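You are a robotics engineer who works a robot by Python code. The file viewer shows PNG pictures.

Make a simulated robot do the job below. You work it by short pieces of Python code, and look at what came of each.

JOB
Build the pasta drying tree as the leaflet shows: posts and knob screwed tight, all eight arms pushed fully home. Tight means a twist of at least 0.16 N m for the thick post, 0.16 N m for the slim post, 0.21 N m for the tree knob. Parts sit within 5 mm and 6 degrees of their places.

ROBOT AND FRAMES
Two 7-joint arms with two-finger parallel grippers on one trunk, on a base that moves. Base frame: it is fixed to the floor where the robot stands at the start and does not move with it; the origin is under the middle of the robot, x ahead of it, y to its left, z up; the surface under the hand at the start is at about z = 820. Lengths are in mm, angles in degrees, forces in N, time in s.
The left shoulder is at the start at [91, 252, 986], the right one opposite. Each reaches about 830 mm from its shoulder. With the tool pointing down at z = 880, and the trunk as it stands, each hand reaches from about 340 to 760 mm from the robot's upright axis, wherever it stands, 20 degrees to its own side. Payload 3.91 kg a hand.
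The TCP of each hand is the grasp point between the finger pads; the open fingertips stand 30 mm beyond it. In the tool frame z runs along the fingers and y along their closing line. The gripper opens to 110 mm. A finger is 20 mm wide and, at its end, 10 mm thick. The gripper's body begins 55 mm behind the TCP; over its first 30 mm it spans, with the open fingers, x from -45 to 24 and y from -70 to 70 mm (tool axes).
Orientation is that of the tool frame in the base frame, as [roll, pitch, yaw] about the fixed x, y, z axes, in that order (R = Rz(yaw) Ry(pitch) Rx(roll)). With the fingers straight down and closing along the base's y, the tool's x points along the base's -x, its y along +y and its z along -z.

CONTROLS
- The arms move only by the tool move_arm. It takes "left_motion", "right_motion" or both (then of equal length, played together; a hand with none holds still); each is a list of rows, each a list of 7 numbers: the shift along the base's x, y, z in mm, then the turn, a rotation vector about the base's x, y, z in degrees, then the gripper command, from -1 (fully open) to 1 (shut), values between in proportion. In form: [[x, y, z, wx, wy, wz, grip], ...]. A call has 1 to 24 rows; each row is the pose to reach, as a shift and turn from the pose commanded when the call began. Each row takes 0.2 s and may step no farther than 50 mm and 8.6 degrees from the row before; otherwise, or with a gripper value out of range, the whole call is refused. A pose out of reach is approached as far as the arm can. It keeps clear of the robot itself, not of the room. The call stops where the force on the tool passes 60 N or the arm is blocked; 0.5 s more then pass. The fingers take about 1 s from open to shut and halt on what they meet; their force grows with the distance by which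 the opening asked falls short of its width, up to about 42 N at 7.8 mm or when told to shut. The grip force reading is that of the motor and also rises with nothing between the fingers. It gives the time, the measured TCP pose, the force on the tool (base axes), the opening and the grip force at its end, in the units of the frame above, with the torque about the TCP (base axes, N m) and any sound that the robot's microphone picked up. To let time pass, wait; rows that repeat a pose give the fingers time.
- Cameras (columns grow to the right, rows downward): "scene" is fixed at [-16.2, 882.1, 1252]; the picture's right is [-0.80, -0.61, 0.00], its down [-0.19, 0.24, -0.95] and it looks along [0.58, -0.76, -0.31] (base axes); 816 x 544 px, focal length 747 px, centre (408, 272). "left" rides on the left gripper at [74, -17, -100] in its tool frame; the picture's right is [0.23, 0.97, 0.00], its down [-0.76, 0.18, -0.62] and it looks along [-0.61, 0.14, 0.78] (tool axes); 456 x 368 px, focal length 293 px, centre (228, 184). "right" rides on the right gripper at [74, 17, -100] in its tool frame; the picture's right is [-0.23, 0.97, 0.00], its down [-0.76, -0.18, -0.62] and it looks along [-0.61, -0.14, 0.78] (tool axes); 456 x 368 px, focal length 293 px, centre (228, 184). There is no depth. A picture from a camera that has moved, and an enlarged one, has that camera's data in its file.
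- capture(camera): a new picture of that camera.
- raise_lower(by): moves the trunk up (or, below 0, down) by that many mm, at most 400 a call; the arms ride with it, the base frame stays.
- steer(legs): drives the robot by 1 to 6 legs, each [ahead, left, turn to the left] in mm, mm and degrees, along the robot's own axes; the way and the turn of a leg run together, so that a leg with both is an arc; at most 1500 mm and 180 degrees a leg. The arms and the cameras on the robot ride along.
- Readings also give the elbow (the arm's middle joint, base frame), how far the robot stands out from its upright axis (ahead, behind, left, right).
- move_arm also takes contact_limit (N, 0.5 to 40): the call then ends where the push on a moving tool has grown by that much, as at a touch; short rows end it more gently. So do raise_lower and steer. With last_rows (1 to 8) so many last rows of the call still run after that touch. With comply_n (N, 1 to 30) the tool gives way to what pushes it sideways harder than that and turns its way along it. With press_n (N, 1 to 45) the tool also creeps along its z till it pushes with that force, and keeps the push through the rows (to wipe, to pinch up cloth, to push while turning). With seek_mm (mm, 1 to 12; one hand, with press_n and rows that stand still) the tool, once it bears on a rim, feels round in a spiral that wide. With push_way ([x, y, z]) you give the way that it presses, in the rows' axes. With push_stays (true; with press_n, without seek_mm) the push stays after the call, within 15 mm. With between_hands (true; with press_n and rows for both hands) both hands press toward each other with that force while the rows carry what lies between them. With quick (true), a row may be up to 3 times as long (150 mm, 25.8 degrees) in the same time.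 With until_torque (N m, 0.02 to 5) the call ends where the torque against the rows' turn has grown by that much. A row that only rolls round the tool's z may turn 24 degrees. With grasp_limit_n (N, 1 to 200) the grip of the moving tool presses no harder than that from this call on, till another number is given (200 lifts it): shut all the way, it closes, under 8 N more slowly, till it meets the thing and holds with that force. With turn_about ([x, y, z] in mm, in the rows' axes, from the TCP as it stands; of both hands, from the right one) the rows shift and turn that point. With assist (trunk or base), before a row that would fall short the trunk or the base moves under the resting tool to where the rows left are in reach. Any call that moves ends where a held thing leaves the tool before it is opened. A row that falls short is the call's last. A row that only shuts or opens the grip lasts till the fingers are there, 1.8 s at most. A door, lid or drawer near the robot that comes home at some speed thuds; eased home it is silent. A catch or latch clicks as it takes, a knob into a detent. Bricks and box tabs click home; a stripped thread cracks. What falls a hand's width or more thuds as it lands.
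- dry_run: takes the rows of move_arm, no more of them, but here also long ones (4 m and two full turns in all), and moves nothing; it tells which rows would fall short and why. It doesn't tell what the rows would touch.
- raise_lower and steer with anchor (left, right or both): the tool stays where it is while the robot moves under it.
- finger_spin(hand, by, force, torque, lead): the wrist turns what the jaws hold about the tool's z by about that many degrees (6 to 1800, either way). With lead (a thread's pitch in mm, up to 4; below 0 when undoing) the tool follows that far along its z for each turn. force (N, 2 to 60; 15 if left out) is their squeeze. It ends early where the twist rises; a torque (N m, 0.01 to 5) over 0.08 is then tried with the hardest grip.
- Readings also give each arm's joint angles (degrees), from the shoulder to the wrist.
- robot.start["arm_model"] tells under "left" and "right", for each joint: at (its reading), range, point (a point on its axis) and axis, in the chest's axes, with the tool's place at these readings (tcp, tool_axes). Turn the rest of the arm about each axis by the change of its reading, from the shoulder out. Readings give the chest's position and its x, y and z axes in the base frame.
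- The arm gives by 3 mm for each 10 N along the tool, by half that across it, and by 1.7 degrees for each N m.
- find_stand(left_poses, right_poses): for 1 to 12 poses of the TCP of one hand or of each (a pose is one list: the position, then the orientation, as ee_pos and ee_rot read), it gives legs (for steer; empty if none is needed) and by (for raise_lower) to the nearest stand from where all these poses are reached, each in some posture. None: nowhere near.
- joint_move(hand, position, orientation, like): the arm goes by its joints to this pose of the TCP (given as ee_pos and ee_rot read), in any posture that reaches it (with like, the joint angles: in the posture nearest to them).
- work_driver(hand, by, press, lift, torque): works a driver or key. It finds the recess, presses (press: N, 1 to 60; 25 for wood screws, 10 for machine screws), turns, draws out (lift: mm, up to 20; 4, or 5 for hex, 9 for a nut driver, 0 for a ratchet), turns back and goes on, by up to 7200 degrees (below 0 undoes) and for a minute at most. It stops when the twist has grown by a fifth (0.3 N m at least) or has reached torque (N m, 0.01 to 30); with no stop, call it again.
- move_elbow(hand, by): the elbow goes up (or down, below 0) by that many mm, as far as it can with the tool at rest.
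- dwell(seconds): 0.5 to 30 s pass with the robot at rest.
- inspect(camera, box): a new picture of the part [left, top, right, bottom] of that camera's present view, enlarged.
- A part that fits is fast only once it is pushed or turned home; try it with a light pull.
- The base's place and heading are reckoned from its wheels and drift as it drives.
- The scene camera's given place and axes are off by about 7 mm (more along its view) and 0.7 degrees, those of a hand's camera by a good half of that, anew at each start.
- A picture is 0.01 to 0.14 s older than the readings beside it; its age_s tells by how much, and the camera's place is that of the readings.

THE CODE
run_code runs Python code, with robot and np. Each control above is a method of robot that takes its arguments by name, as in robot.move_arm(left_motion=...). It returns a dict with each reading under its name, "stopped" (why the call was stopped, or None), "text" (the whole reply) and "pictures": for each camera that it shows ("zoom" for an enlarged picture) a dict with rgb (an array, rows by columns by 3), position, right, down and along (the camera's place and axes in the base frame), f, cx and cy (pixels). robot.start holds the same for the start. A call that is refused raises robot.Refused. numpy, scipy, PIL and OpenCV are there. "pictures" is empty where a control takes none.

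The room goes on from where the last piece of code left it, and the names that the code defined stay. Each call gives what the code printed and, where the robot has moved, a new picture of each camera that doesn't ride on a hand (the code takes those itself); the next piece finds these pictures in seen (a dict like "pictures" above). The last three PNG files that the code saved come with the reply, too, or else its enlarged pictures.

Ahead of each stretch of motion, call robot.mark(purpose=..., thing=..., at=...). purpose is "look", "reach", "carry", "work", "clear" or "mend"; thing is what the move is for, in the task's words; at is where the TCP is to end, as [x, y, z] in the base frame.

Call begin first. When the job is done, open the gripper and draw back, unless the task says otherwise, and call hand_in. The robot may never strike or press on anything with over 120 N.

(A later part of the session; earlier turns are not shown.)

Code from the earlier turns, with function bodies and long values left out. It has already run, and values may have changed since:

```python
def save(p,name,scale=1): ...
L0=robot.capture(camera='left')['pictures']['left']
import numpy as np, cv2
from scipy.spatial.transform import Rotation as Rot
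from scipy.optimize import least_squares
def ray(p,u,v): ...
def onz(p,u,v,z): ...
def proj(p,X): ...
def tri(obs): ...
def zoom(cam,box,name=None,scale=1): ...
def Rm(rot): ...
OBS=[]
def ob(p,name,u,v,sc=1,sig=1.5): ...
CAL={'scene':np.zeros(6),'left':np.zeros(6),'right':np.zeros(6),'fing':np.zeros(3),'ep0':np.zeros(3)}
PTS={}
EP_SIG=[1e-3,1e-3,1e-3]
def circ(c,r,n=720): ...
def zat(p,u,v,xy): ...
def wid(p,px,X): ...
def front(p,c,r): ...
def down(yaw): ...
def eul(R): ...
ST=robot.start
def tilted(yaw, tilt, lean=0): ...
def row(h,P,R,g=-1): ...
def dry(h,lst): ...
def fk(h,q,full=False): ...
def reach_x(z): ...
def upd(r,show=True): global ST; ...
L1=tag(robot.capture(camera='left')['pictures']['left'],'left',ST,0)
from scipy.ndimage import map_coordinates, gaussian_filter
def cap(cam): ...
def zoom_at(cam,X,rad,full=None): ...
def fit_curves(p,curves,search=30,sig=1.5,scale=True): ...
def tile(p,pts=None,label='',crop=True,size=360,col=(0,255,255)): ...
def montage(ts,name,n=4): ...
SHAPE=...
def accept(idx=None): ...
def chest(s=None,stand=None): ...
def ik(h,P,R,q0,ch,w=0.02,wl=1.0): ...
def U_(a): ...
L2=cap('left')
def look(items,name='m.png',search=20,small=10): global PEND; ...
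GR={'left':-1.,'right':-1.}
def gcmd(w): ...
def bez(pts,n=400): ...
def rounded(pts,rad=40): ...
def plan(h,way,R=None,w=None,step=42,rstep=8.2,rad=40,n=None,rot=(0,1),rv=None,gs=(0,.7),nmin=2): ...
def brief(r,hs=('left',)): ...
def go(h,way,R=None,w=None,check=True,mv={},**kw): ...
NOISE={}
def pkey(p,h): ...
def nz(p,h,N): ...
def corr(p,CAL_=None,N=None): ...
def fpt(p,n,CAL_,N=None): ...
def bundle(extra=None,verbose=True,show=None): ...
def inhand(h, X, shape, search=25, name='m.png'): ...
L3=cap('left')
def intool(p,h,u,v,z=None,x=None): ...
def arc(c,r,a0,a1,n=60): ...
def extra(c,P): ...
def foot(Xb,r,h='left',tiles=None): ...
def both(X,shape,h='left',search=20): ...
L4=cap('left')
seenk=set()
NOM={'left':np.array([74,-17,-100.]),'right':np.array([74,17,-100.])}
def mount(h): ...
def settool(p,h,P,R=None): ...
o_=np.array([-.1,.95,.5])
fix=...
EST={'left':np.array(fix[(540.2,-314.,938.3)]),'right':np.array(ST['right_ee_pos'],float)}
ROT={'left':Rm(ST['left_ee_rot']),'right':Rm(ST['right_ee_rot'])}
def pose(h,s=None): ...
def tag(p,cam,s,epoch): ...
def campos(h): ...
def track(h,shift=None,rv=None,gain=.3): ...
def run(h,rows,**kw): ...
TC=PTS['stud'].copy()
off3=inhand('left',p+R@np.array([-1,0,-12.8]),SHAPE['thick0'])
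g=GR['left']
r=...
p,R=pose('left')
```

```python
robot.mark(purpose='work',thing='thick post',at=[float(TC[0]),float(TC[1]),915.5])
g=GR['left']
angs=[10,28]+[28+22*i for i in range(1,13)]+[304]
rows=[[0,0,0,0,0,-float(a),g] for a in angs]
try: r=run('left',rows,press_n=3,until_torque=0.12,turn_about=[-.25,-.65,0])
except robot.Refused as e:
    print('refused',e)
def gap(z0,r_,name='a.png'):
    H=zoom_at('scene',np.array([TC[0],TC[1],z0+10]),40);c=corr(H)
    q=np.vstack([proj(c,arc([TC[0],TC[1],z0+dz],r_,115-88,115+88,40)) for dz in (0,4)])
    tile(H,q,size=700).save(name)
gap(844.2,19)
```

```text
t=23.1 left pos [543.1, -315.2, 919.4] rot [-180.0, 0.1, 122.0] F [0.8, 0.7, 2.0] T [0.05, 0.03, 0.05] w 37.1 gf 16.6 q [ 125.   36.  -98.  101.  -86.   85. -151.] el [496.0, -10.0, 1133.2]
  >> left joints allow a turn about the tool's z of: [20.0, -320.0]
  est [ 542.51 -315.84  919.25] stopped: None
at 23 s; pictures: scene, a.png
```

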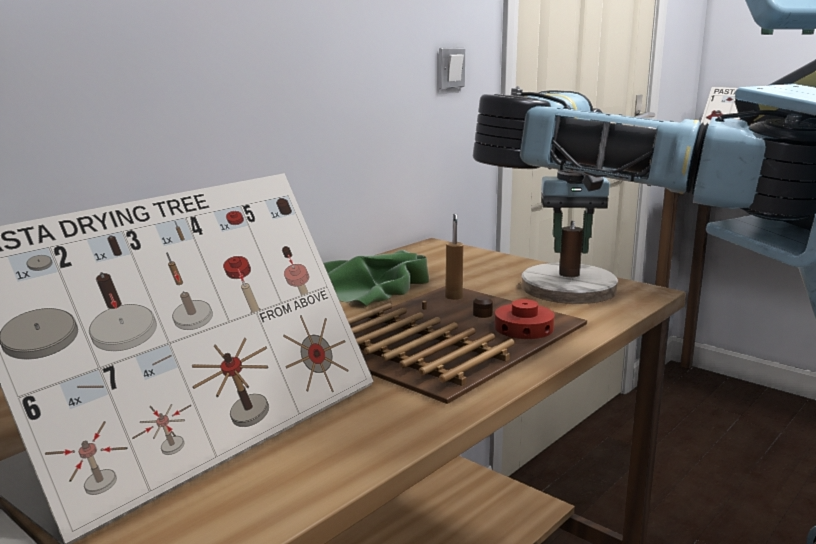

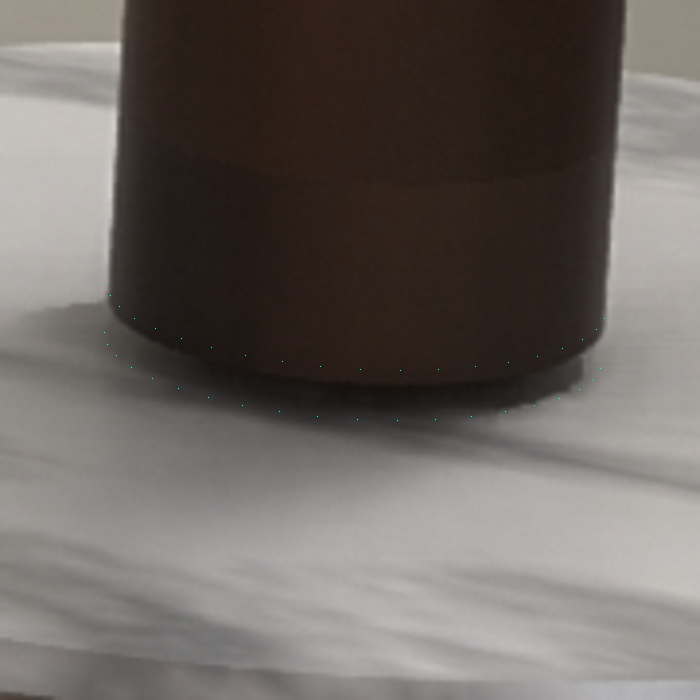

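```python
def topview(z=844.2,rad=95,n=380,c=None):
    c=TC if c is None else c
    H=zoom_at('scene',np.array([c[0],c[1],z]),rad*.7);cc=corr(H)
    xs=np.linspace(-rad,rad,n);X,Y=np.meshgrid(xs,xs);uv=proj(cc,np.stack([c[0]-Y,c[1]-X,np.full_like(X,z)],-1))
    return cv2.remap(H['rgb'].astype(np.uint8),(uv[...,0]-.5).astype(np.float32),(uv[...,1]-.5).astype(np.float32),cv2.INTER_LINEAR)
TV0=topview()
r=upd(robot.finger_spin(hand='left',by=1260,force=15,torque=0.25,lead=1.25),False);brief(r);track('left');GR['left']=gcmd(r['left_grip_width'])
save({'rgb':np.hstack([TV0,topview()])},'b.png');gap(844.2,19)
```

```text
t=69.0 left pos [543.0, -314.6, 916.6] rot [-180.0, 0.0, -75.6] F [0.0, -0.6, -0.4] T [0.01, -0.02, -0.01] w 56.8 gf 0.0 q [ 103.   34.  -68.  101. -102.  104.   10.] el [492.7, -20.3, 1036.8]
  >> left_mean force: [-0.57, 0.38, -0.45]
  >> right_mean force: [-0.1, -0.6, -0.11]
  >> fingers rolled: 775.0
  >> strokes: 7
  >> stopped: the twist at the wrist rose to the torque asked for
at 69 s; pictures: scene, b.png, a.png
```

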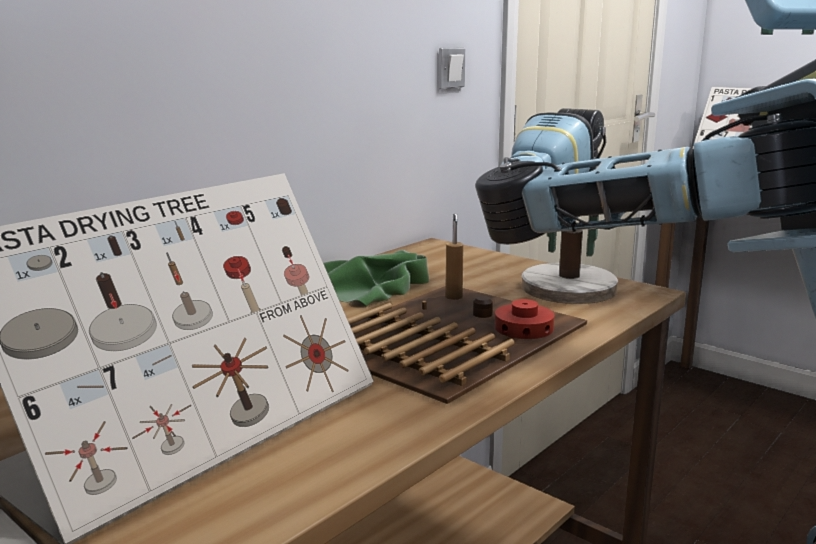

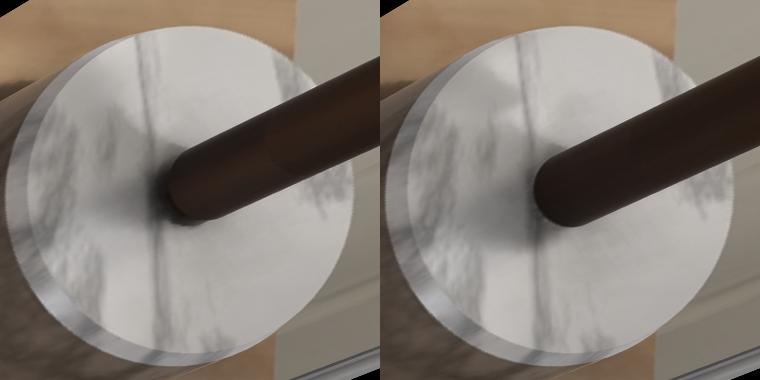

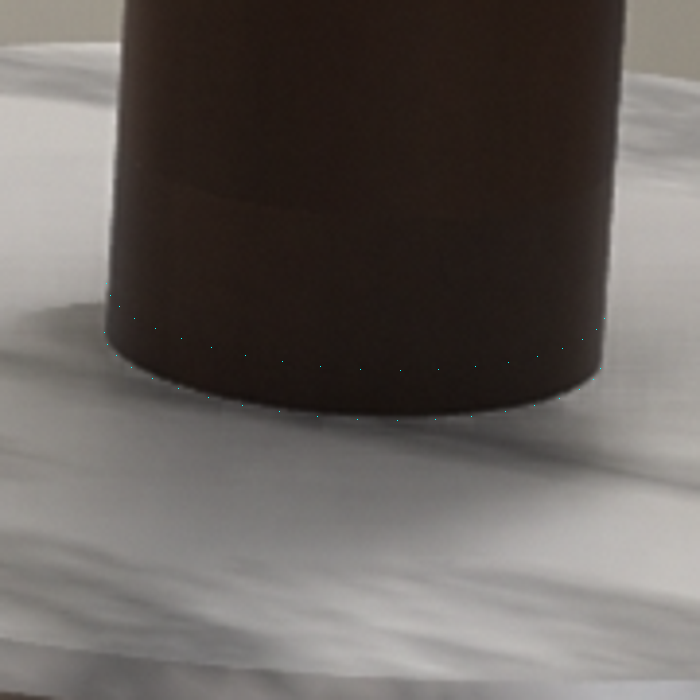

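```python
PTS['thick1']=np.array([TC[0],TC[1],928.9]);SHAPE['thick1']=SHAPE['thick0'];PTS['thickS1']=PTS['thick1']+[0,0,14.6];SHAPE['thickS1']=[(3.0,0)]
look([('left','thick1'),('left','thickS1')],name='a.png',small=24);P1=list(PEND)
for o in P1: print(o[1],onz(corr(o[0]),o[2],o[3],PTS[o[1]][2]),EST['left'])
X=PTS['slim0']
robot.mark(purpose='reach',thing='slim post',at=[float(X[0]),float(X[1]),927])
r=upd(robot.move_elbow(hand='left',by=170),False);brief(r);track('left',[0,0,0])
p,R=pose('left')
r=go('left',[[p[0],p[1],1035],[X[0],X[1],1045],[X[0],X[1],1012]],down(160),w=56,rad=45)
look([('left',n) for n in ('slim0','slimS0','knob0','hub0')]+[('scene','thick1')],small=16)
save(cap('left'),'l.png',2)
```

```text
thick1 [ 543.09 -314.82  928.9 ] [ 542.81 -314.46  916.16]
thickS1 [ 543.09 -314.72  943.5 ] [ 542.81 -314.46  916.16]
t=71.0 left pos [543.1, -314.6, 916.8] rot [-180.0, -0.1, -75.5] F [-0.2, 1.1, -0.1] T [0.0, 0.0, -0.02] w 56.8 gf 0.1 q [ 141.   31. -119.  101.  -74.   70.    9.] el [487.3, -28.3, 1206.6]
  est [ 542.83 -314.48  916.19] innov [ 0.07 -0.05  0.11] [-0.1  -0.02  0.1 ]
t=73.6 left pos [669.9, -135.2, 1011.7] rot [180.0, 0.1, -20.0] F [0.0, 0.8, 0.5] T [0.0, 0.01, 0.03] w 56.8 gf 0.1 q [ 147.   52. -116.   84.  -73.   88.   31.] el [457.1, 88.9, 1204.5]
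  >> left joints allow a turn about the tool's z of: [200.0, -140.0]
  est [ 669.61 -134.96 1011.84] innov [-0.28 -0.86 -0.53] [0.03 0.09 0.  ]
at 74 s; pictures: scene, a.png, m.png, l.png
```

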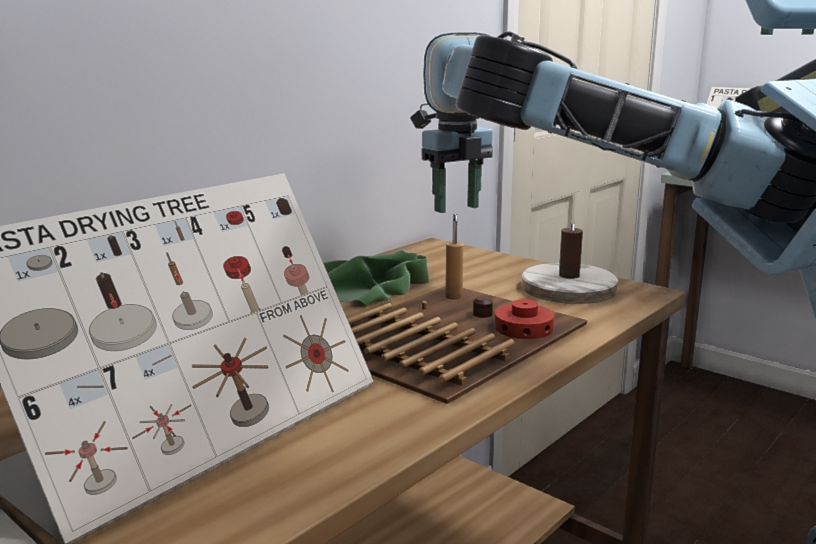

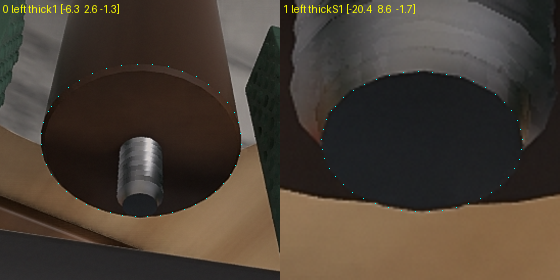

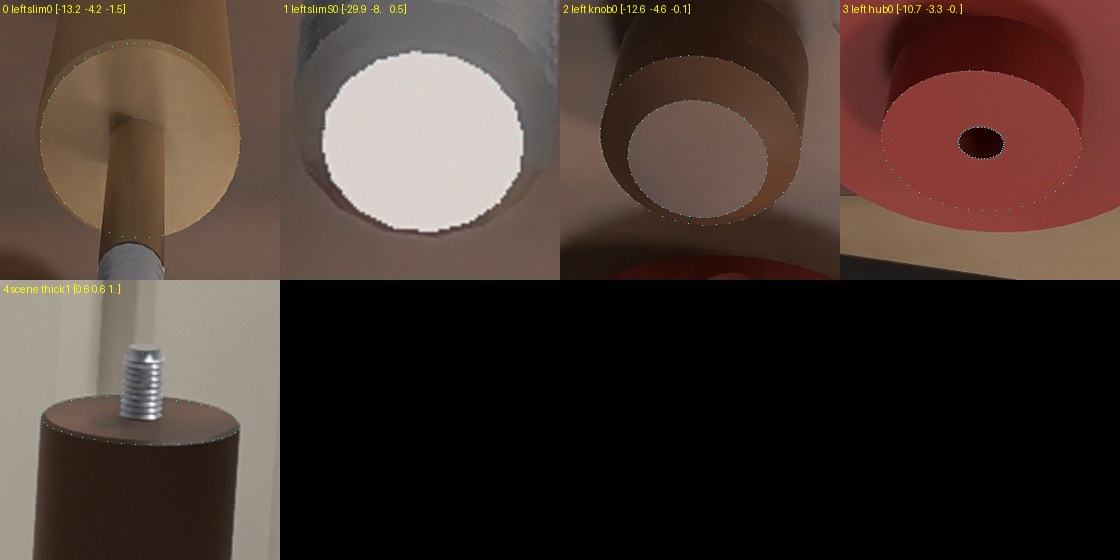

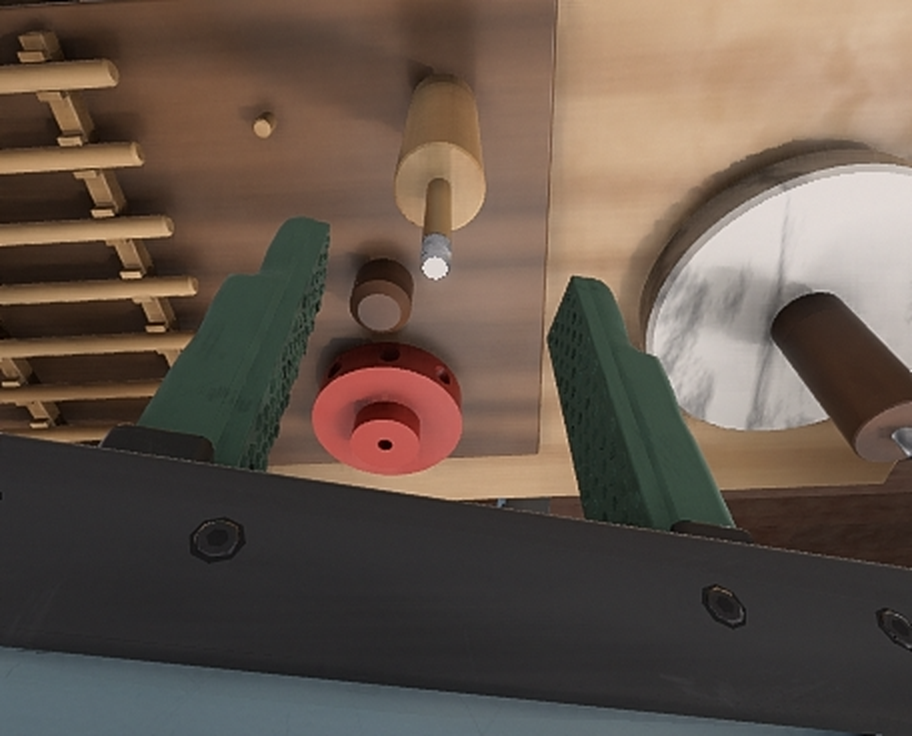

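```python
import inspect as _i
accept();OBS.extend(P1)
def extra(c,P):
    r=[]
    for a,b,dz in LINKS:
        if a in P and b in P: d=P[a]-P[b];r+=[d[0]/.15,d[1]/.15,(d[2]-dz)/.4]
    return r
LINKS=[('thickS0','thick0',14.5),('slimS0','slim0',52.5),('stud','marble',14),('marble','marbleB',3),('thickS1','thick1',14.5),('thickS1','stud',85)]
NSIG=np.array([.8,.8,.8,.07,.07,.07])
def bundle(extra=None,verbose=True,show=None):
    names=sorted({o[1] for o in OBS if isinstance(o[1],str)});nk=[]
    for o in OBS:
        for h in ([o[0]['cam']] if o[0]['cam']!='scene' else [])+([] if isinstance(o[1],str) else [o[1][0]]):
            if pkey(o[0],h) not in nk: nk.append(pkey(o[0],h))
    keys=list(CAL)
    x0=np.concatenate([CAL[k] for k in keys]+[PTS[n] for n in names]+[NOISE.get(k,np.zeros(6)) for k in nk])
    def unpack(x):
        c={};i=0
        for k in keys: c[k]=x[i:i+len(CAL[k])];i+=len(CAL[k])
        P={n:x[i+3*j:i+3*j+3] for j,n in enumerate(names)};i+=3*len(names)
        return c,P,{k:x[i+6*j:i+6*j+6] for j,k in enumerate(nk)}
    def res(x):
        c,P,N=unpack(x);r=[];cache={}
        for p,n,u,v,s in OBS:
            if id(p) not in cache: cache[id(p)]=corr(p,c,N)
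            X=P[n] if isinstance(n,str) else fpt(p,n,c,N)
            r+=list((proj(cache[id(p)],X)-[u,v])/s)
        r+=list(c['scene']/[5,5,8,.5,.5,.5])+list(c['left']/[3,3,4,.3,.3,.3])+list(c['right']/[3,3,4,.3,.3,.3])+list(c['fing']/[.5,1,.5])+list(c['ep0']/EP_SIG)
        for k in nk: r+=list(N[k]/NSIG)
        if extra: r+=list(extra(c,P))
        return np.array(r)
    s=least_squares(res,x0,loss='soft_l1',f_scale=2,max_nfev=20)
    c,P,N=unpack(s.x);CAL.update(c);PTS.update(P);NOISE.update(N)
    cs,Ps,_=unpack(np.sqrt(np.diag(np.linalg.pinv(s.jac.T@s.jac))))
    if verbose:
        for k in ('scene','left'): print(k,c[k],'+-',cs[k])
        for n in (show or names): print(n,P[n],'+-',Ps[n])
        for k in nk[-4:]: print(k[0],np.array(k[1:]),N[k])
        rr=res(s.x)[:2*len(OBS)].reshape(-1,2)
        print('rms',np.sqrt((rr**2).mean()),[(o[0]['cam'],o[1],e.round(1)) for o,e in zip(OBS,rr) if np.abs(e).max()>2.5])
def adopt(h):
    k=(h,)+tuple(EST[h])
    if k in NOISE: EST[h]=EST[h]+NOISE[k][:3];print('adopt',EST[h])
bundle(extra,show=['stud','thickS1','slim0','knob0','hub0']);adopt('left')
X=PTS['slim0']
rows=plan('left',[[X[0],X[1],927]],down(160),w=42,step=28)
rows+=[rows[-1][:6]+[gcmd(20)]]
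r=run('left',rows,grasp_limit_n=25)
p,R=pose('left')
off=inhand('left',np.array([p[0],p[1],PTS['slim0'][2]]),SHAPE['slim0'])
save(cap('left'),'l.png',2)
```

```text
scene [ 1.77 -3.76 -0.12  0.56 -0.49  0.2 ] +- [2.56 1.9  2.2  0.09 0.12 0.07]
left [ 1.89 -0.43  4.74  0.27  0.14  0.04] +- [0.25 0.37 0.7  0.07 0.08 0.07]
stud [ 542.64 -315.59  858.46] +- [0.45 0.44 0.8 ]
thickS1 [ 542.64 -315.58  943.51] +- [0.45 0.46 0.78]
slim0 [ 670.1  -134.45  922.79] +- [0.42 0.46 0.74]
knob0 [584.37 -90.26 856.67] +- [0.43 0.48 0.77]
hub0 [501.79 -78.06 868.54] +- [0.49 0.52 0.75]
left [ 539.63 -314.7   937.9 ] [-0.15  0.43  0.14  0.01  0.    0.  ]
left [ 539.63 -314.7   937.9 ] [ 0.3  -0.09  0.01 -0.   -0.   -0.  ]
left [ 669.61 -134.96 1011.84] [-0.57 -1.95  0.14  0.02 -0.   -0.01]
left [ 542.81 -314.46  916.16] [-0.54 -0.47 -0.25  0.   -0.   -0.  ]
rms 0.4811916359110905 [('right', 'marble', array([0.2, 2.5]))]
adopt [ 669.04 -136.91 1011.98]
t=75.8 left pos [671.0, -134.4, 927.3] rot [-179.9, 0.1, -20.1] F [0.4, -0.6, -0.1] T [0.01, 0.01, 0.02] w 29.1 gf 23.9 q [ 138.   53. -118.   86.  -78.   79.   32.] el [464.4, 87.8, 1167.8]
  >> left joints allow a turn about the tool's z of: [200.0, -140.0]
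  est [ 670.3  -134.4   926.99] innov [ 0.64  0.16 -0.02] [ 0.13  0.06 -0.1 ]
fit [-2.43 -0.24 -1.32] at [ 670.39 -134.02  922.79] in tool [-0.04 -0.38  4.21]
at 76 s; pictures: scene, m.png, l.png
```

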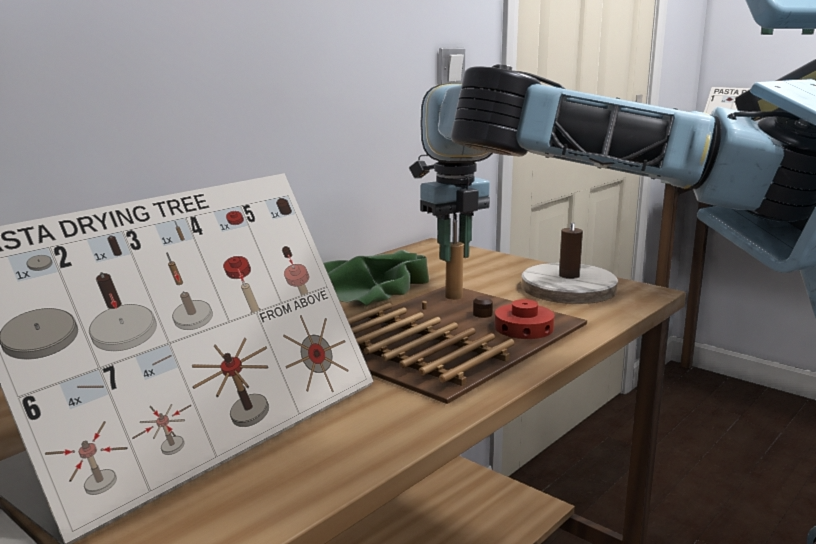

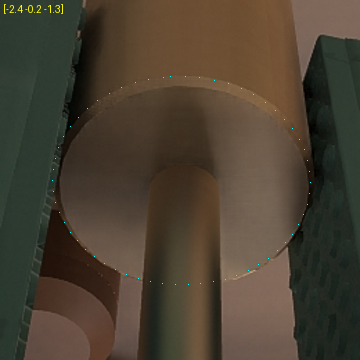

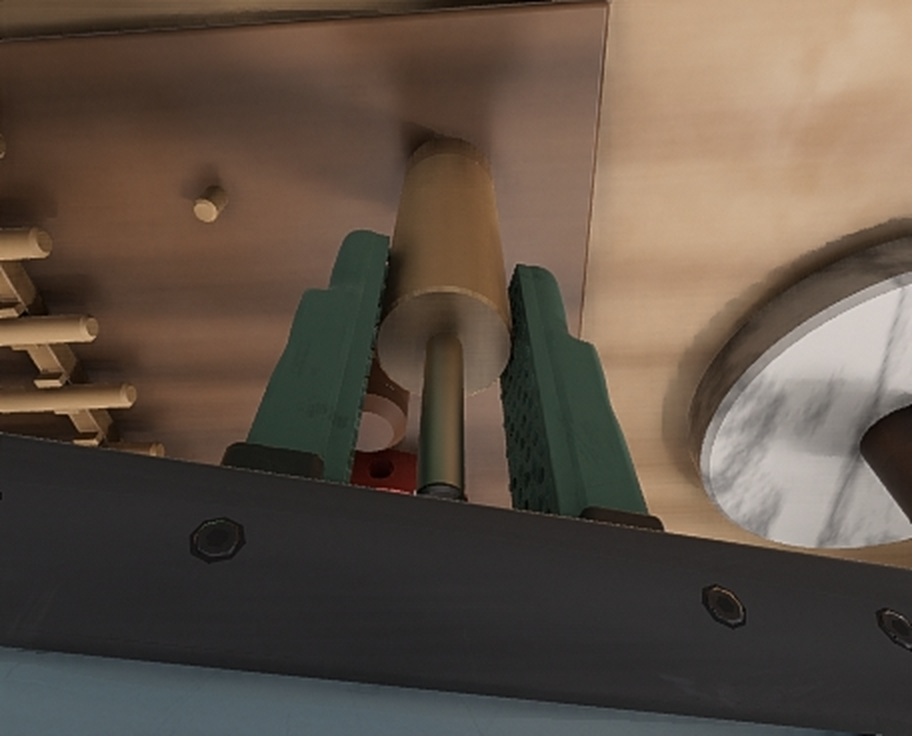

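```python
TC=PTS['thickS1'].copy()
robot.mark(purpose='carry',thing='slim post',at=[float(TC[0]),float(TC[1]),1032])
r=go('left',[[p[0],p[1],1000],[TC[0]+25,TC[1]+35,1080],[TC[0],TC[1],1052]],down(240),rad=45,step=38,rot=(.12,1))
p,R=pose('left')
def side_lines(X,r_,z0,z1,c,n=30):
    d=np.array(X[:2])-c['position'][:2];D=np.linalg.norm(d);d/=D;nrm=np.array([-d[1],d[0]]);s=r_/D;out=[]
    for sg in (-1,1):
        xy=np.array(X[:2])+sg*nrm*r_*np.sqrt(1-s*s)-d*r_*s;out.append(np.stack([np.full(n,xy[0]),np.full(n,xy[1]),np.linspace(z0,z1,n)],1))
    return out
def marble_seen(h='left'):
    Xm=PTS['marbleB'];M=zoom_at(h,Xm,92);cm=corr(M)
    d,q=fit_curves(M,[circ(Xm,85.1,200),circ(Xm+[0,0,3],82.1,200)],8,sig=.8,scale=False);Y=onz(cm,*(proj(cm,Xm)+d[:2]),Xm[2])
    print('marble seen',Y,'map',Xm);tile(M,q,crop=False).save('b.png');return Y
Ym=marble_seen()
Xf=foot(p+R@(off+[0,0,94.4]),15)
save(cap('left'),'l.png',2)
```

```text
t=78.9 left pos [544.0, -314.8, 1051.4] rot [-179.9, -0.2, 59.9] F [0.2, -0.4, -0.8] T [-0.01, 0.03, 0.0] w 28.8 gf 23.8 q [ 153.   31. -114.   96.  -62.   83.  140.] el [463.7, -21.0, 1263.3]
  >> left joints allow a turn about the tool's z of: [320.0, -40.0]
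  est [ 542.86 -315.4  1051.76] innov [ 0.73  0.6  -0.79] [ 0.22 -0.01 -0.1 ]
marble seen [ 542.34 -315.65  841.39] map [ 542.6  -315.6   841.39]
foot [ 543.05 -315.23  953.26] [0.13 0.13] hand only [ 542.92 -315.34  953.15]
at 79 s; pictures: scene, b.png, a.png, l.png
```

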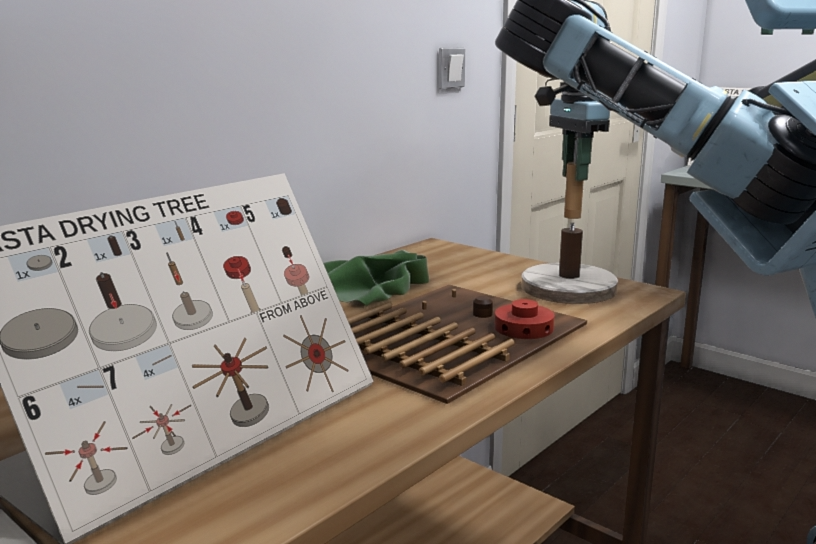

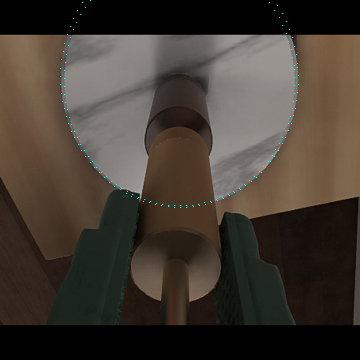

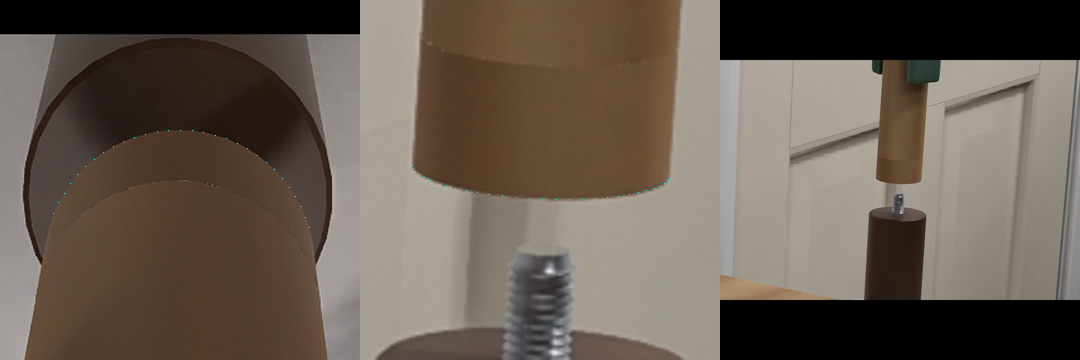

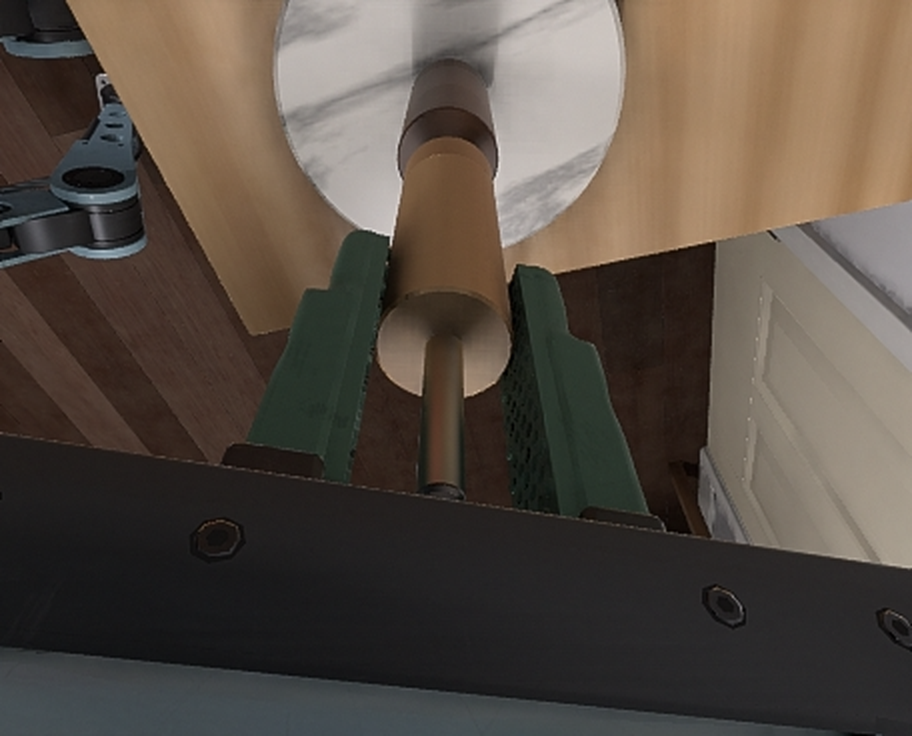

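```python
g=GR['left']
dx,dy=-.45,-.35
r=run('left',[[dx,dy,z,0,0,0,g] for z in (-4,-8,-11,-14,-16,-18,-19.5,-21,-22.5)],contact_limit=4)
p,R=pose('left')
if p[2]<1034.5:
    robot.mark(purpose='work',thing='slim post',at=[float(TC[0]),float(TC[1]),1028])
    r=run('left',[[0,0,0,0,0,-float(a),g] for a in angs[:-2]+[288,296]],press_n=3,until_torque=0.12)
gap(929.5,15)
```

```text
t=81.1 left pos [543.2, -315.4, 1030.5] rot [-179.9, -0.1, 59.8] F [-0.2, 0.2, 0.0] T [-0.03, 0.04, 0.0] w 28.8 gf 24.4 q [ 151.   32. -114.   97.  -64.   81.  140.] el [463.2, -18.3, 1254.3]
  >> left joints allow a turn about the tool's z of: [320.0, -40.0]
  >> stopped in row 9 (left hand): the force on the tool changed by as much as was asked; the commanded pose now lies on the row's line, as far along as the tool got
  est [ 542.68 -315.99 1031.04] stopped: stopped in row 9 (left hand): the force on the tool changed by as much as was asked; the commanded pose now lies on the row's line, as far along as the tool got
t=85.2 left pos [542.9, -315.5, 1031.2] rot [-179.9, 0.1, 123.7] F [0.4, -0.6, 2.5] T [0.01, 0.01, 0.02] w 29.2 gf 24.4 q [ 127.   35.  -82.   97.  -82.  102. -149.] el [498.5, -16.2, 1154.7]
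  >> left joints allow a turn about the tool's z of: [20.0, -340.0]
  est [ 542.24 -315.81 1031.6 ] stopped: None
at 85 s; pictures: scene, a.png
```

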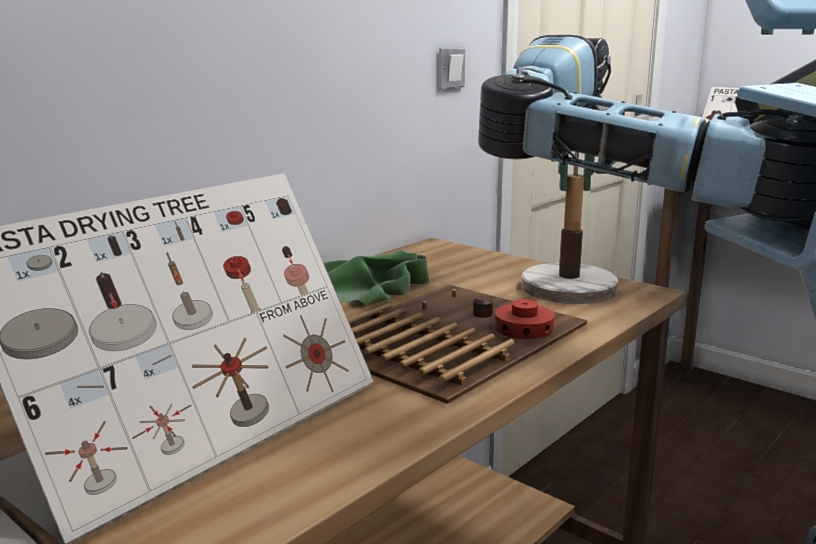

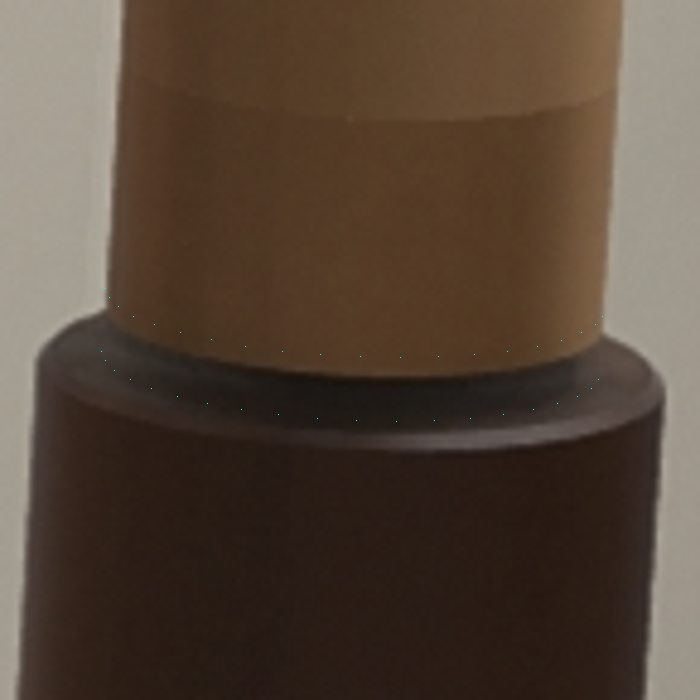

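```python
r=upd(robot.finger_spin(hand='left',by=1260,force=15,torque=0.25,lead=1.25),False);brief(r);track('left');GR['left']=gcmd(r['left_grip_width'])
save({'rgb':np.hstack([TV0,topview()])},'b.png');gap(929.5,15)
PTS['slim1']=np.array([TC[0],TC[1],1023.9]);SHAPE['slim1']=SHAPE['slim0']
look([('left','slim1')])
for o in PEND: print(o[1],onz(corr(o[0]),o[2],o[3],PTS[o[1]][2]),EST['left'])
```

```text
t=131.9 left pos [543.0, -315.5, 1028.4] rot [-180.0, 0.7, 17.2] F [0.3, 0.2, -0.3] T [-0.01, -0.02, 0.0] w 44.8 gf 0.3 q [114.  31. -63.  97. -91. 114. 105.] el [501.3, -38.0, 1094.4]
  >> left_mean force: [0.32, 0.61, -0.26]
  >> right_mean force: [-0.49, -0.1, -0.02]
  >> fingers rolled: 761.0
  >> strokes: 8
  >> stopped: the twist at the wrist rose to the torque asked for
slim1 [ 541.94 -315.53 1023.9 ] [ 542.27 -315.37 1028.88]
at 132 s; pictures: scene, b.png, a.png, m.png
```

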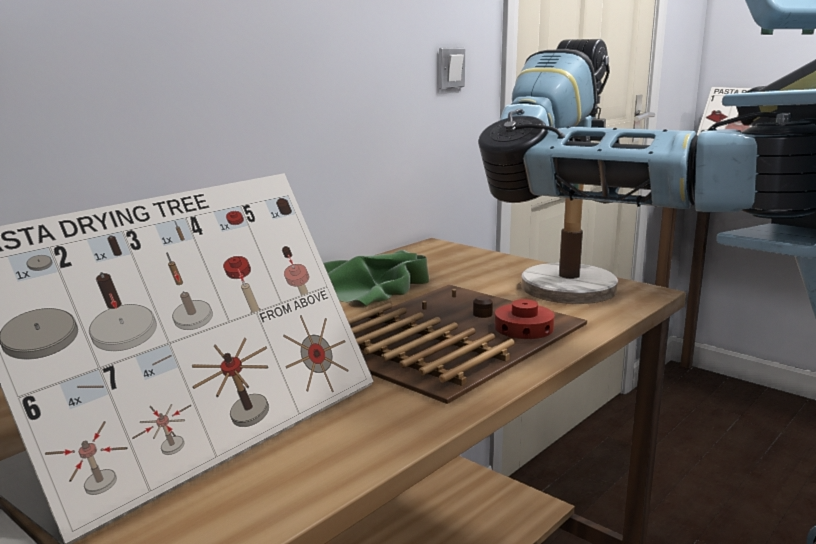

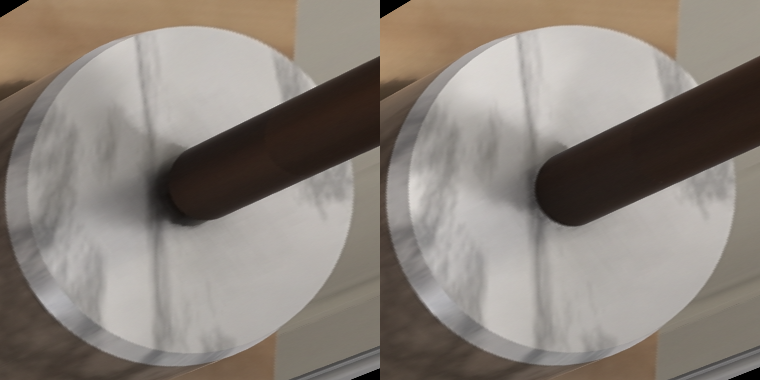

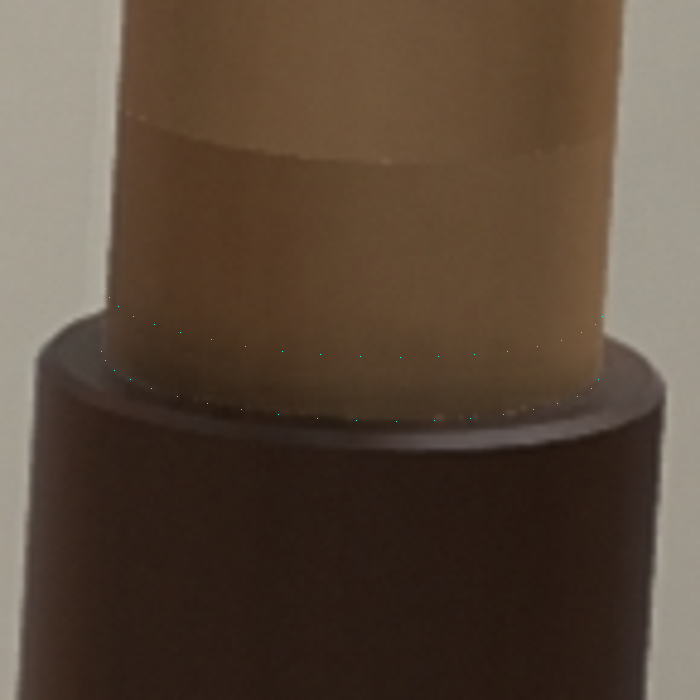

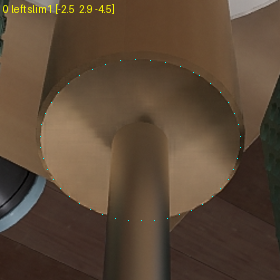

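```python
X=PTS['hub0']
robot.mark(purpose='reach',thing='hub',at=[float(X[0]),float(X[1]),885])
r=upd(robot.move_elbow(hand='left',by=150),False);brief(r);track('left',[0,0,0])
p,R=pose('left')
r=go('left',[[p[0],p[1],1150],[X[0]+5,X[1]-60,1100],[X[0],X[1],1000],[X[0],X[1],930]],down(170),w=64,rad=40,rot=(.2,1))
look([('left','hub0')])
def hole_curve(c,az,z,r_=6.25,R_=45,n=48):
    t=np.linspace(0,2*np.pi,n);s=r_*np.cos(t);u=U_(az);v=U_(az+90)
    return np.array([c[0],c[1],z])+np.sqrt(R_**2-s**2)[:,None]*u+s[:,None]*v+(r_*np.sin(t))[:,None]*np.array([0,0,1.])
def edge_score(p,sig=1.5):
    im=np.log(p['rgb'].astype(float)+15);G=[(gaussian_filter(im[...,k],sig,order=(0,1))*sig,gaussian_filter(im[...,k],sig,order=(1,0))*sig) for k in range(3)];c=corr(p)
    def f(curves,pts=False):
        uv=[];nn=[]
        for cu in curves:
            a=proj(c,cu);t=np.gradient(a,axis=0);n=np.stack([t[:,1],-t[:,0]],1);n/=np.linalg.norm(n,axis=1)[:,None]+1e-9;uv.append(a);nn.append(n)
        q=np.vstack(uv);nn=np.vstack(nn)
        if pts: return q
        co=[q[:,1]-.5,q[:,0]-.5]
        return np.mean(sum((map_coordinates(gx,co,order=1)*nn[:,0]+map_coordinates(gy,co,order=1)*nn[:,1])**2 for gx,gy in G)**.25)
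    return f
def hub_yaw(cam,c,z):
    H=zoom_at(cam,np.array([c[0],c[1],z]),52);f=edge_score(H);a0=np.degrees(np.arctan2(*(corr(H)['position']-c)[1::-1]))
    cv=lambda a,dz=0:[hole_curve(c,a+k,z+dz) for k in (-45,0,45)]
    s,a,dz=max((f(cv(a,dz)),a,dz) for a in np.arange(a0-23,a0+23,.2) for dz in np.arange(-1.5,1.6,.25))
    print(cam,'hole azimuth',round(a,1),round(a%45,1),'dz',dz);return a,tile(H,f(cv(a,dz),True),cam,size=560)
a1,t1=hub_yaw('left',X,X[2]-28);a2,t2=hub_yaw('scene',X,X[2]-28);montage([t1,t2],'a.png')
```

```text
t=133.9 left pos [543.3, -315.4, 1028.3] rot [180.0, 0.8, 17.3] F [-0.3, 0.0, 0.4] T [0.03, 0.02, 0.03] w 44.8 gf 0.0 q [ 148.   33. -110.   97.  -66.   84.   99.] el [473.0, -17.1, 1241.1]
  est [ 542.34 -315.35 1028.87] innov [ 0.22  0.07 -0.05] [-0.03  0.1   0.1 ]
t=137.0 left pos [502.1, -79.3, 929.4] rot [-179.7, 0.1, -9.7] F [0.0, 0.7, 0.5] T [0.01, 0.01, -0.03] w 63.8 gf 0.2 q [ 138.   79. -109.  128.  -87.   88.   62.] el [377.3, 203.4, 1132.2]
  >> left joints allow a turn about the tool's z of: [230.0, -110.0]
  est [501.61 -78.52 929.82] innov [-0.61 -1.53 -0.58] [0.31 0.05 0.3 ]
left hole azimuth -8.6 36.4 dz 1.5
scene hole azimuth 124.4 34.4 dz -0.5
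at 137 s; pictures: scene, m.png, a.png
```

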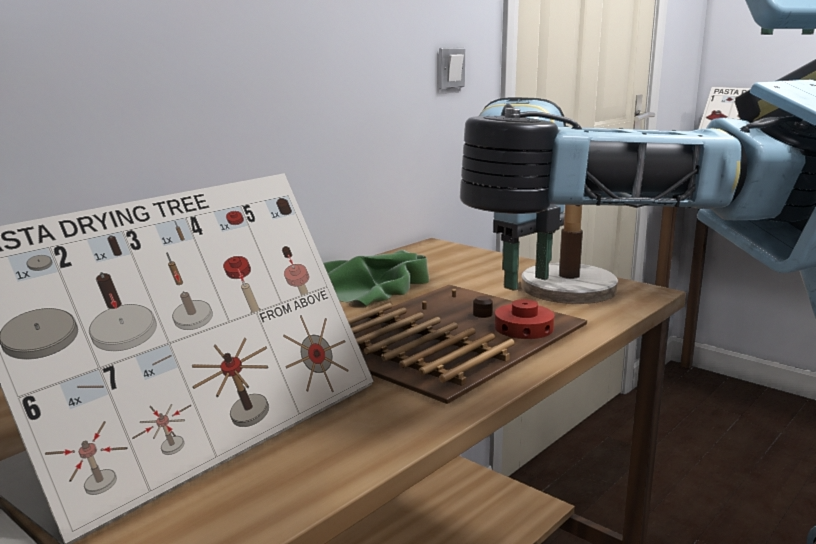

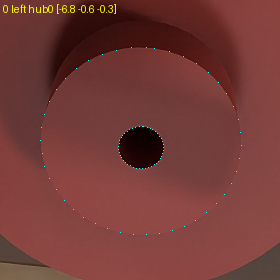

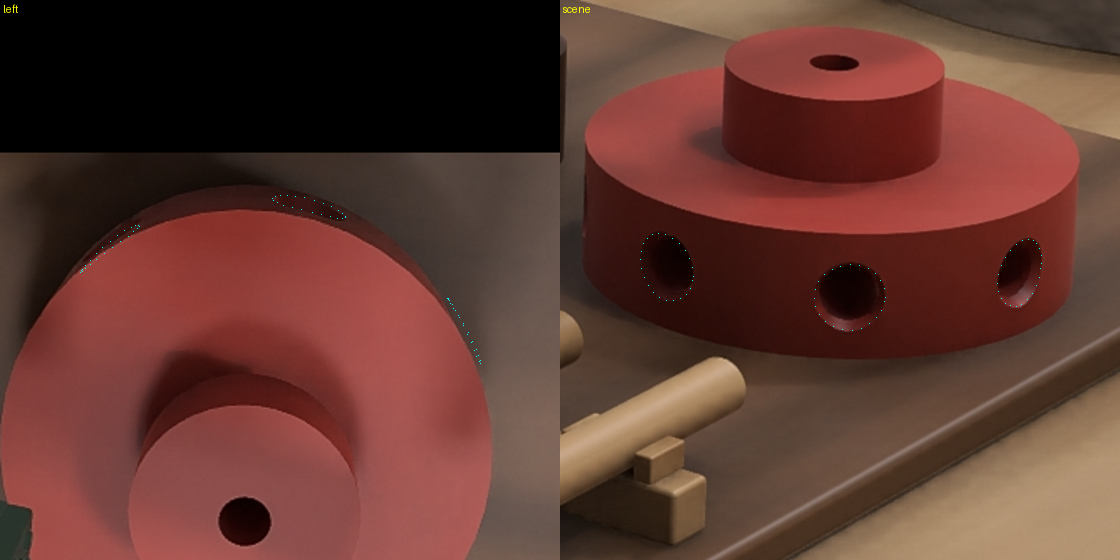

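```python
def localise(h,o):
    Y=onz(corr(o[0]),o[2],o[3],PTS[o[1]][2]);EST[h]=EST[h]+(PTS[o[1]]-Y);print('localised by',PTS[o[1]]-Y,'->',EST[h])
accept();localise('left',PEND[0])
rows=plan('left',[[X[0],X[1],885.5]],down(170),w=50,step=20)
rows+=[rows[-1][:6]+[gcmd(30)]]
r=run('left',rows,grasp_limit_n=30)
assert 36<r['left_grip_width']<41
p,R=pose('left')
off=inhand('left',np.array([p[0],p[1],X[2]]),SHAPE['hub0'])
# long stud seen by the scene camera while the arm is away
robot.mark(purpose='carry',thing='hub',at=[float(TC[0]),float(TC[1]),1081])
r=go('left',[[p[0],p[1],1010],[TC[0]-20,TC[1]+110,1160],[TC[0],TC[1],1160],[TC[0],TC[1],1142]],down(176),rad=50,step=38,rot=(.15,1))
p,R=pose('left')
off2=inhand('left',p+R@off,SHAPE['hub0'])
Ym=marble_seen()
H1=zoom_at('scene',np.array([TC[0],TC[1],1075]),60);save(H1,'a.png',1.4)
print(proj(corr(H1),[TC[0],TC[1],1076.4])*1.4,proj(corr(H1),[TC[0],TC[1],1023.9])*1.4,proj(corr(H1),p+R@(off2+[0,0,40]))*1.4)
```

```text
localised by [-0.05 -1.36  0.  ] -> [501.56 -79.88 929.82]
t=138.9 left pos [501.7, -76.6, 886.7] rot [-179.9, -0.1, -10.1] F [0.4, -0.2, 0.7] T [0.01, 0.01, -0.01] w 39.3 gf 27.5 q [ 136.   78. -115.  128.  -93.   81.   62.] el [381.4, 203.0, 1122.9]
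  >> left joints allow a turn about the tool's z of: [230.0, -110.0]
  est [501.59 -77.75 885.89] innov [-0.67  1.06  1.3 ] [ 0.08 -0.12 -0.1 ]
fit [-1.03  1.13 -1.27] at [501.31 -77.55 868.54] in tool [-0.33 -0.13 17.35]
t=142.2 left pos [544.1, -314.5, 1141.0] rot [179.9, 0.0, -3.8] F [-1.5, -0.2, -0.7] T [0.02, 0.0, 0.04] w 39.3 gf 27.6 q [151.  31. -99.  87. -63. 100.  75.] el [465.2, -22.6, 1265.0]
  >> left joints allow a turn about the tool's z of: [250.0, -100.0]
  est [ 542.87 -315.25 1141.73] innov [ 0.75  1.11 -0.91] [-0.1   0.01  0.2 ]
fit [ 0.2  -0.02 -0.96] at [ 542.56 -315.15 1124.38] in tool [-0.31 -0.09 17.35]
marble seen [ 542.9  -316.47  841.39] map [ 542.6  -315.6   841.39]
[572.96 372.52] [557.32 627.51] [574.89 333.47]
at 142 s; pictures: scene, m.png, b.png, a.png
```

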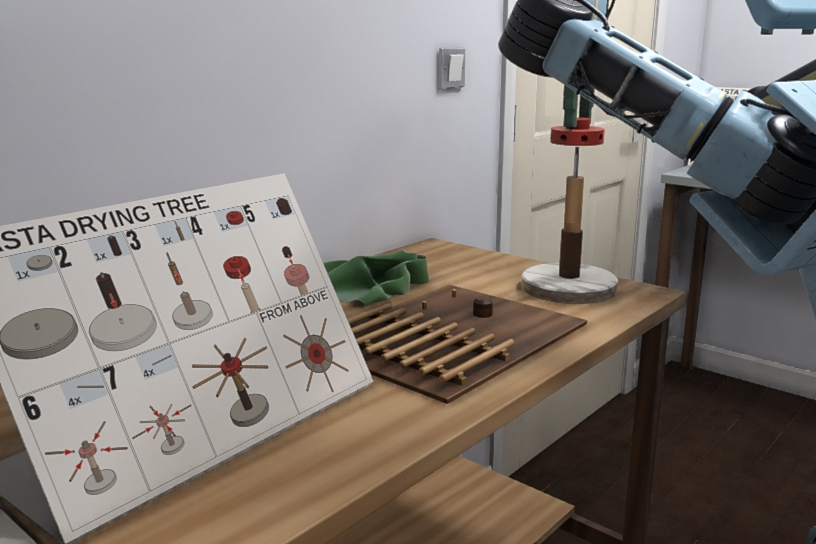

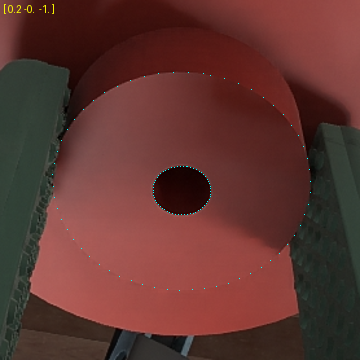

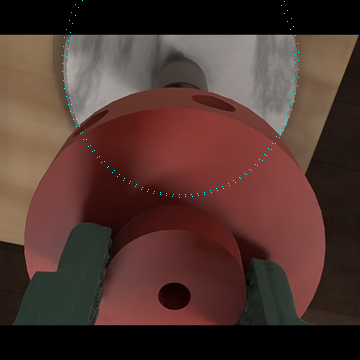

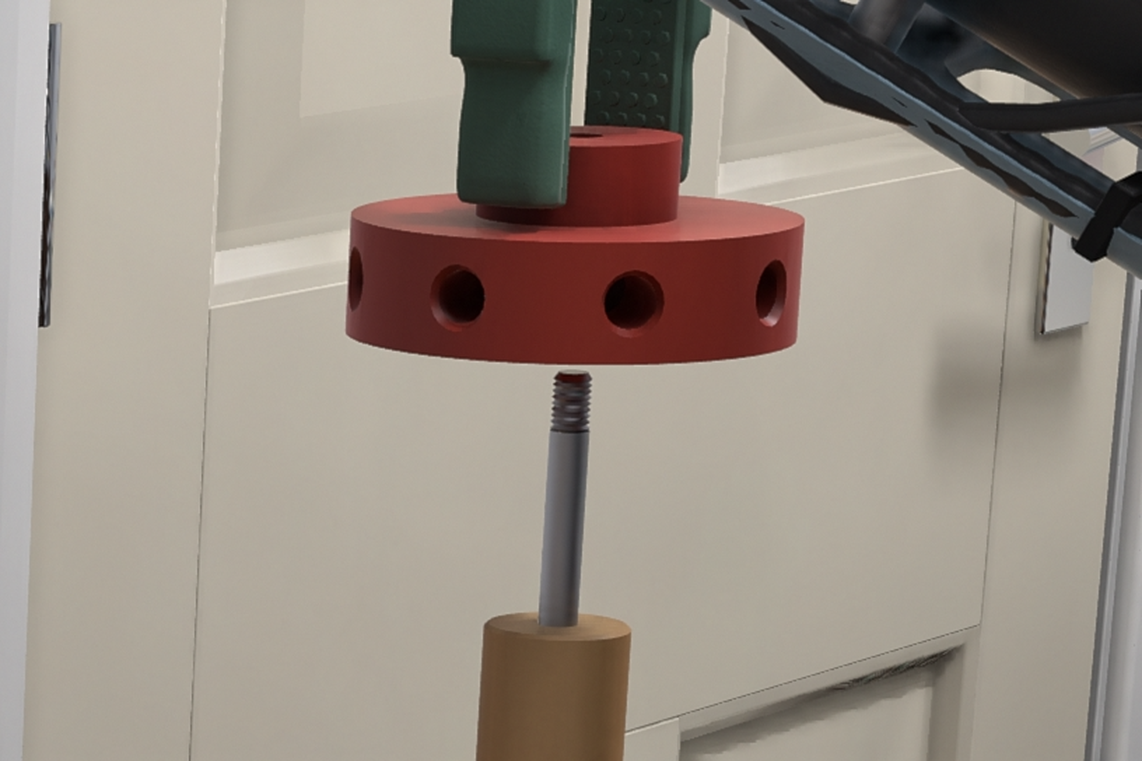

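```python
g=GR['left'];dx,dy=-.1,-1.2
r=run('left',[[dx,dy,z,0,0,0,g] for z in (-3,-6,-8.5,-11,-14,-18,-23,-28,-33,-38,-43,-48,-53,-56.5,-59,-61,-62.5,-64)],contact_limit=5)
H1=zoom_at('scene',np.array([TC[0],TC[1],1055]),60);save(H1,'a.png',1.4)
```

```text
t=146.3 left pos [543.2, -315.1, 1081.8] rot [179.9, 0.0, -3.8] F [0.0, -0.4, -0.9] T [0.0, -0.05, 0.03] w 39.3 gf 27.5 q [ 147.   33. -101.   93.  -66.   93.   78.] el [472.7, -16.2, 1244.1]
  >> left joints allow a turn about the tool's z of: [250.0, -100.0]
  >> stopped in row 18 (left hand): the force on the tool changed by as much as was asked; the commanded pose now lies on the row's line, as far along as the tool got
  est [ 542.73 -315.07 1082.37] stopped: stopped in row 18 (left hand): the force on the tool changed by as much as was asked; the commanded pose now lies on the row's line, as far along as the tool got
at 146 s; pictures: scene, a.png
```

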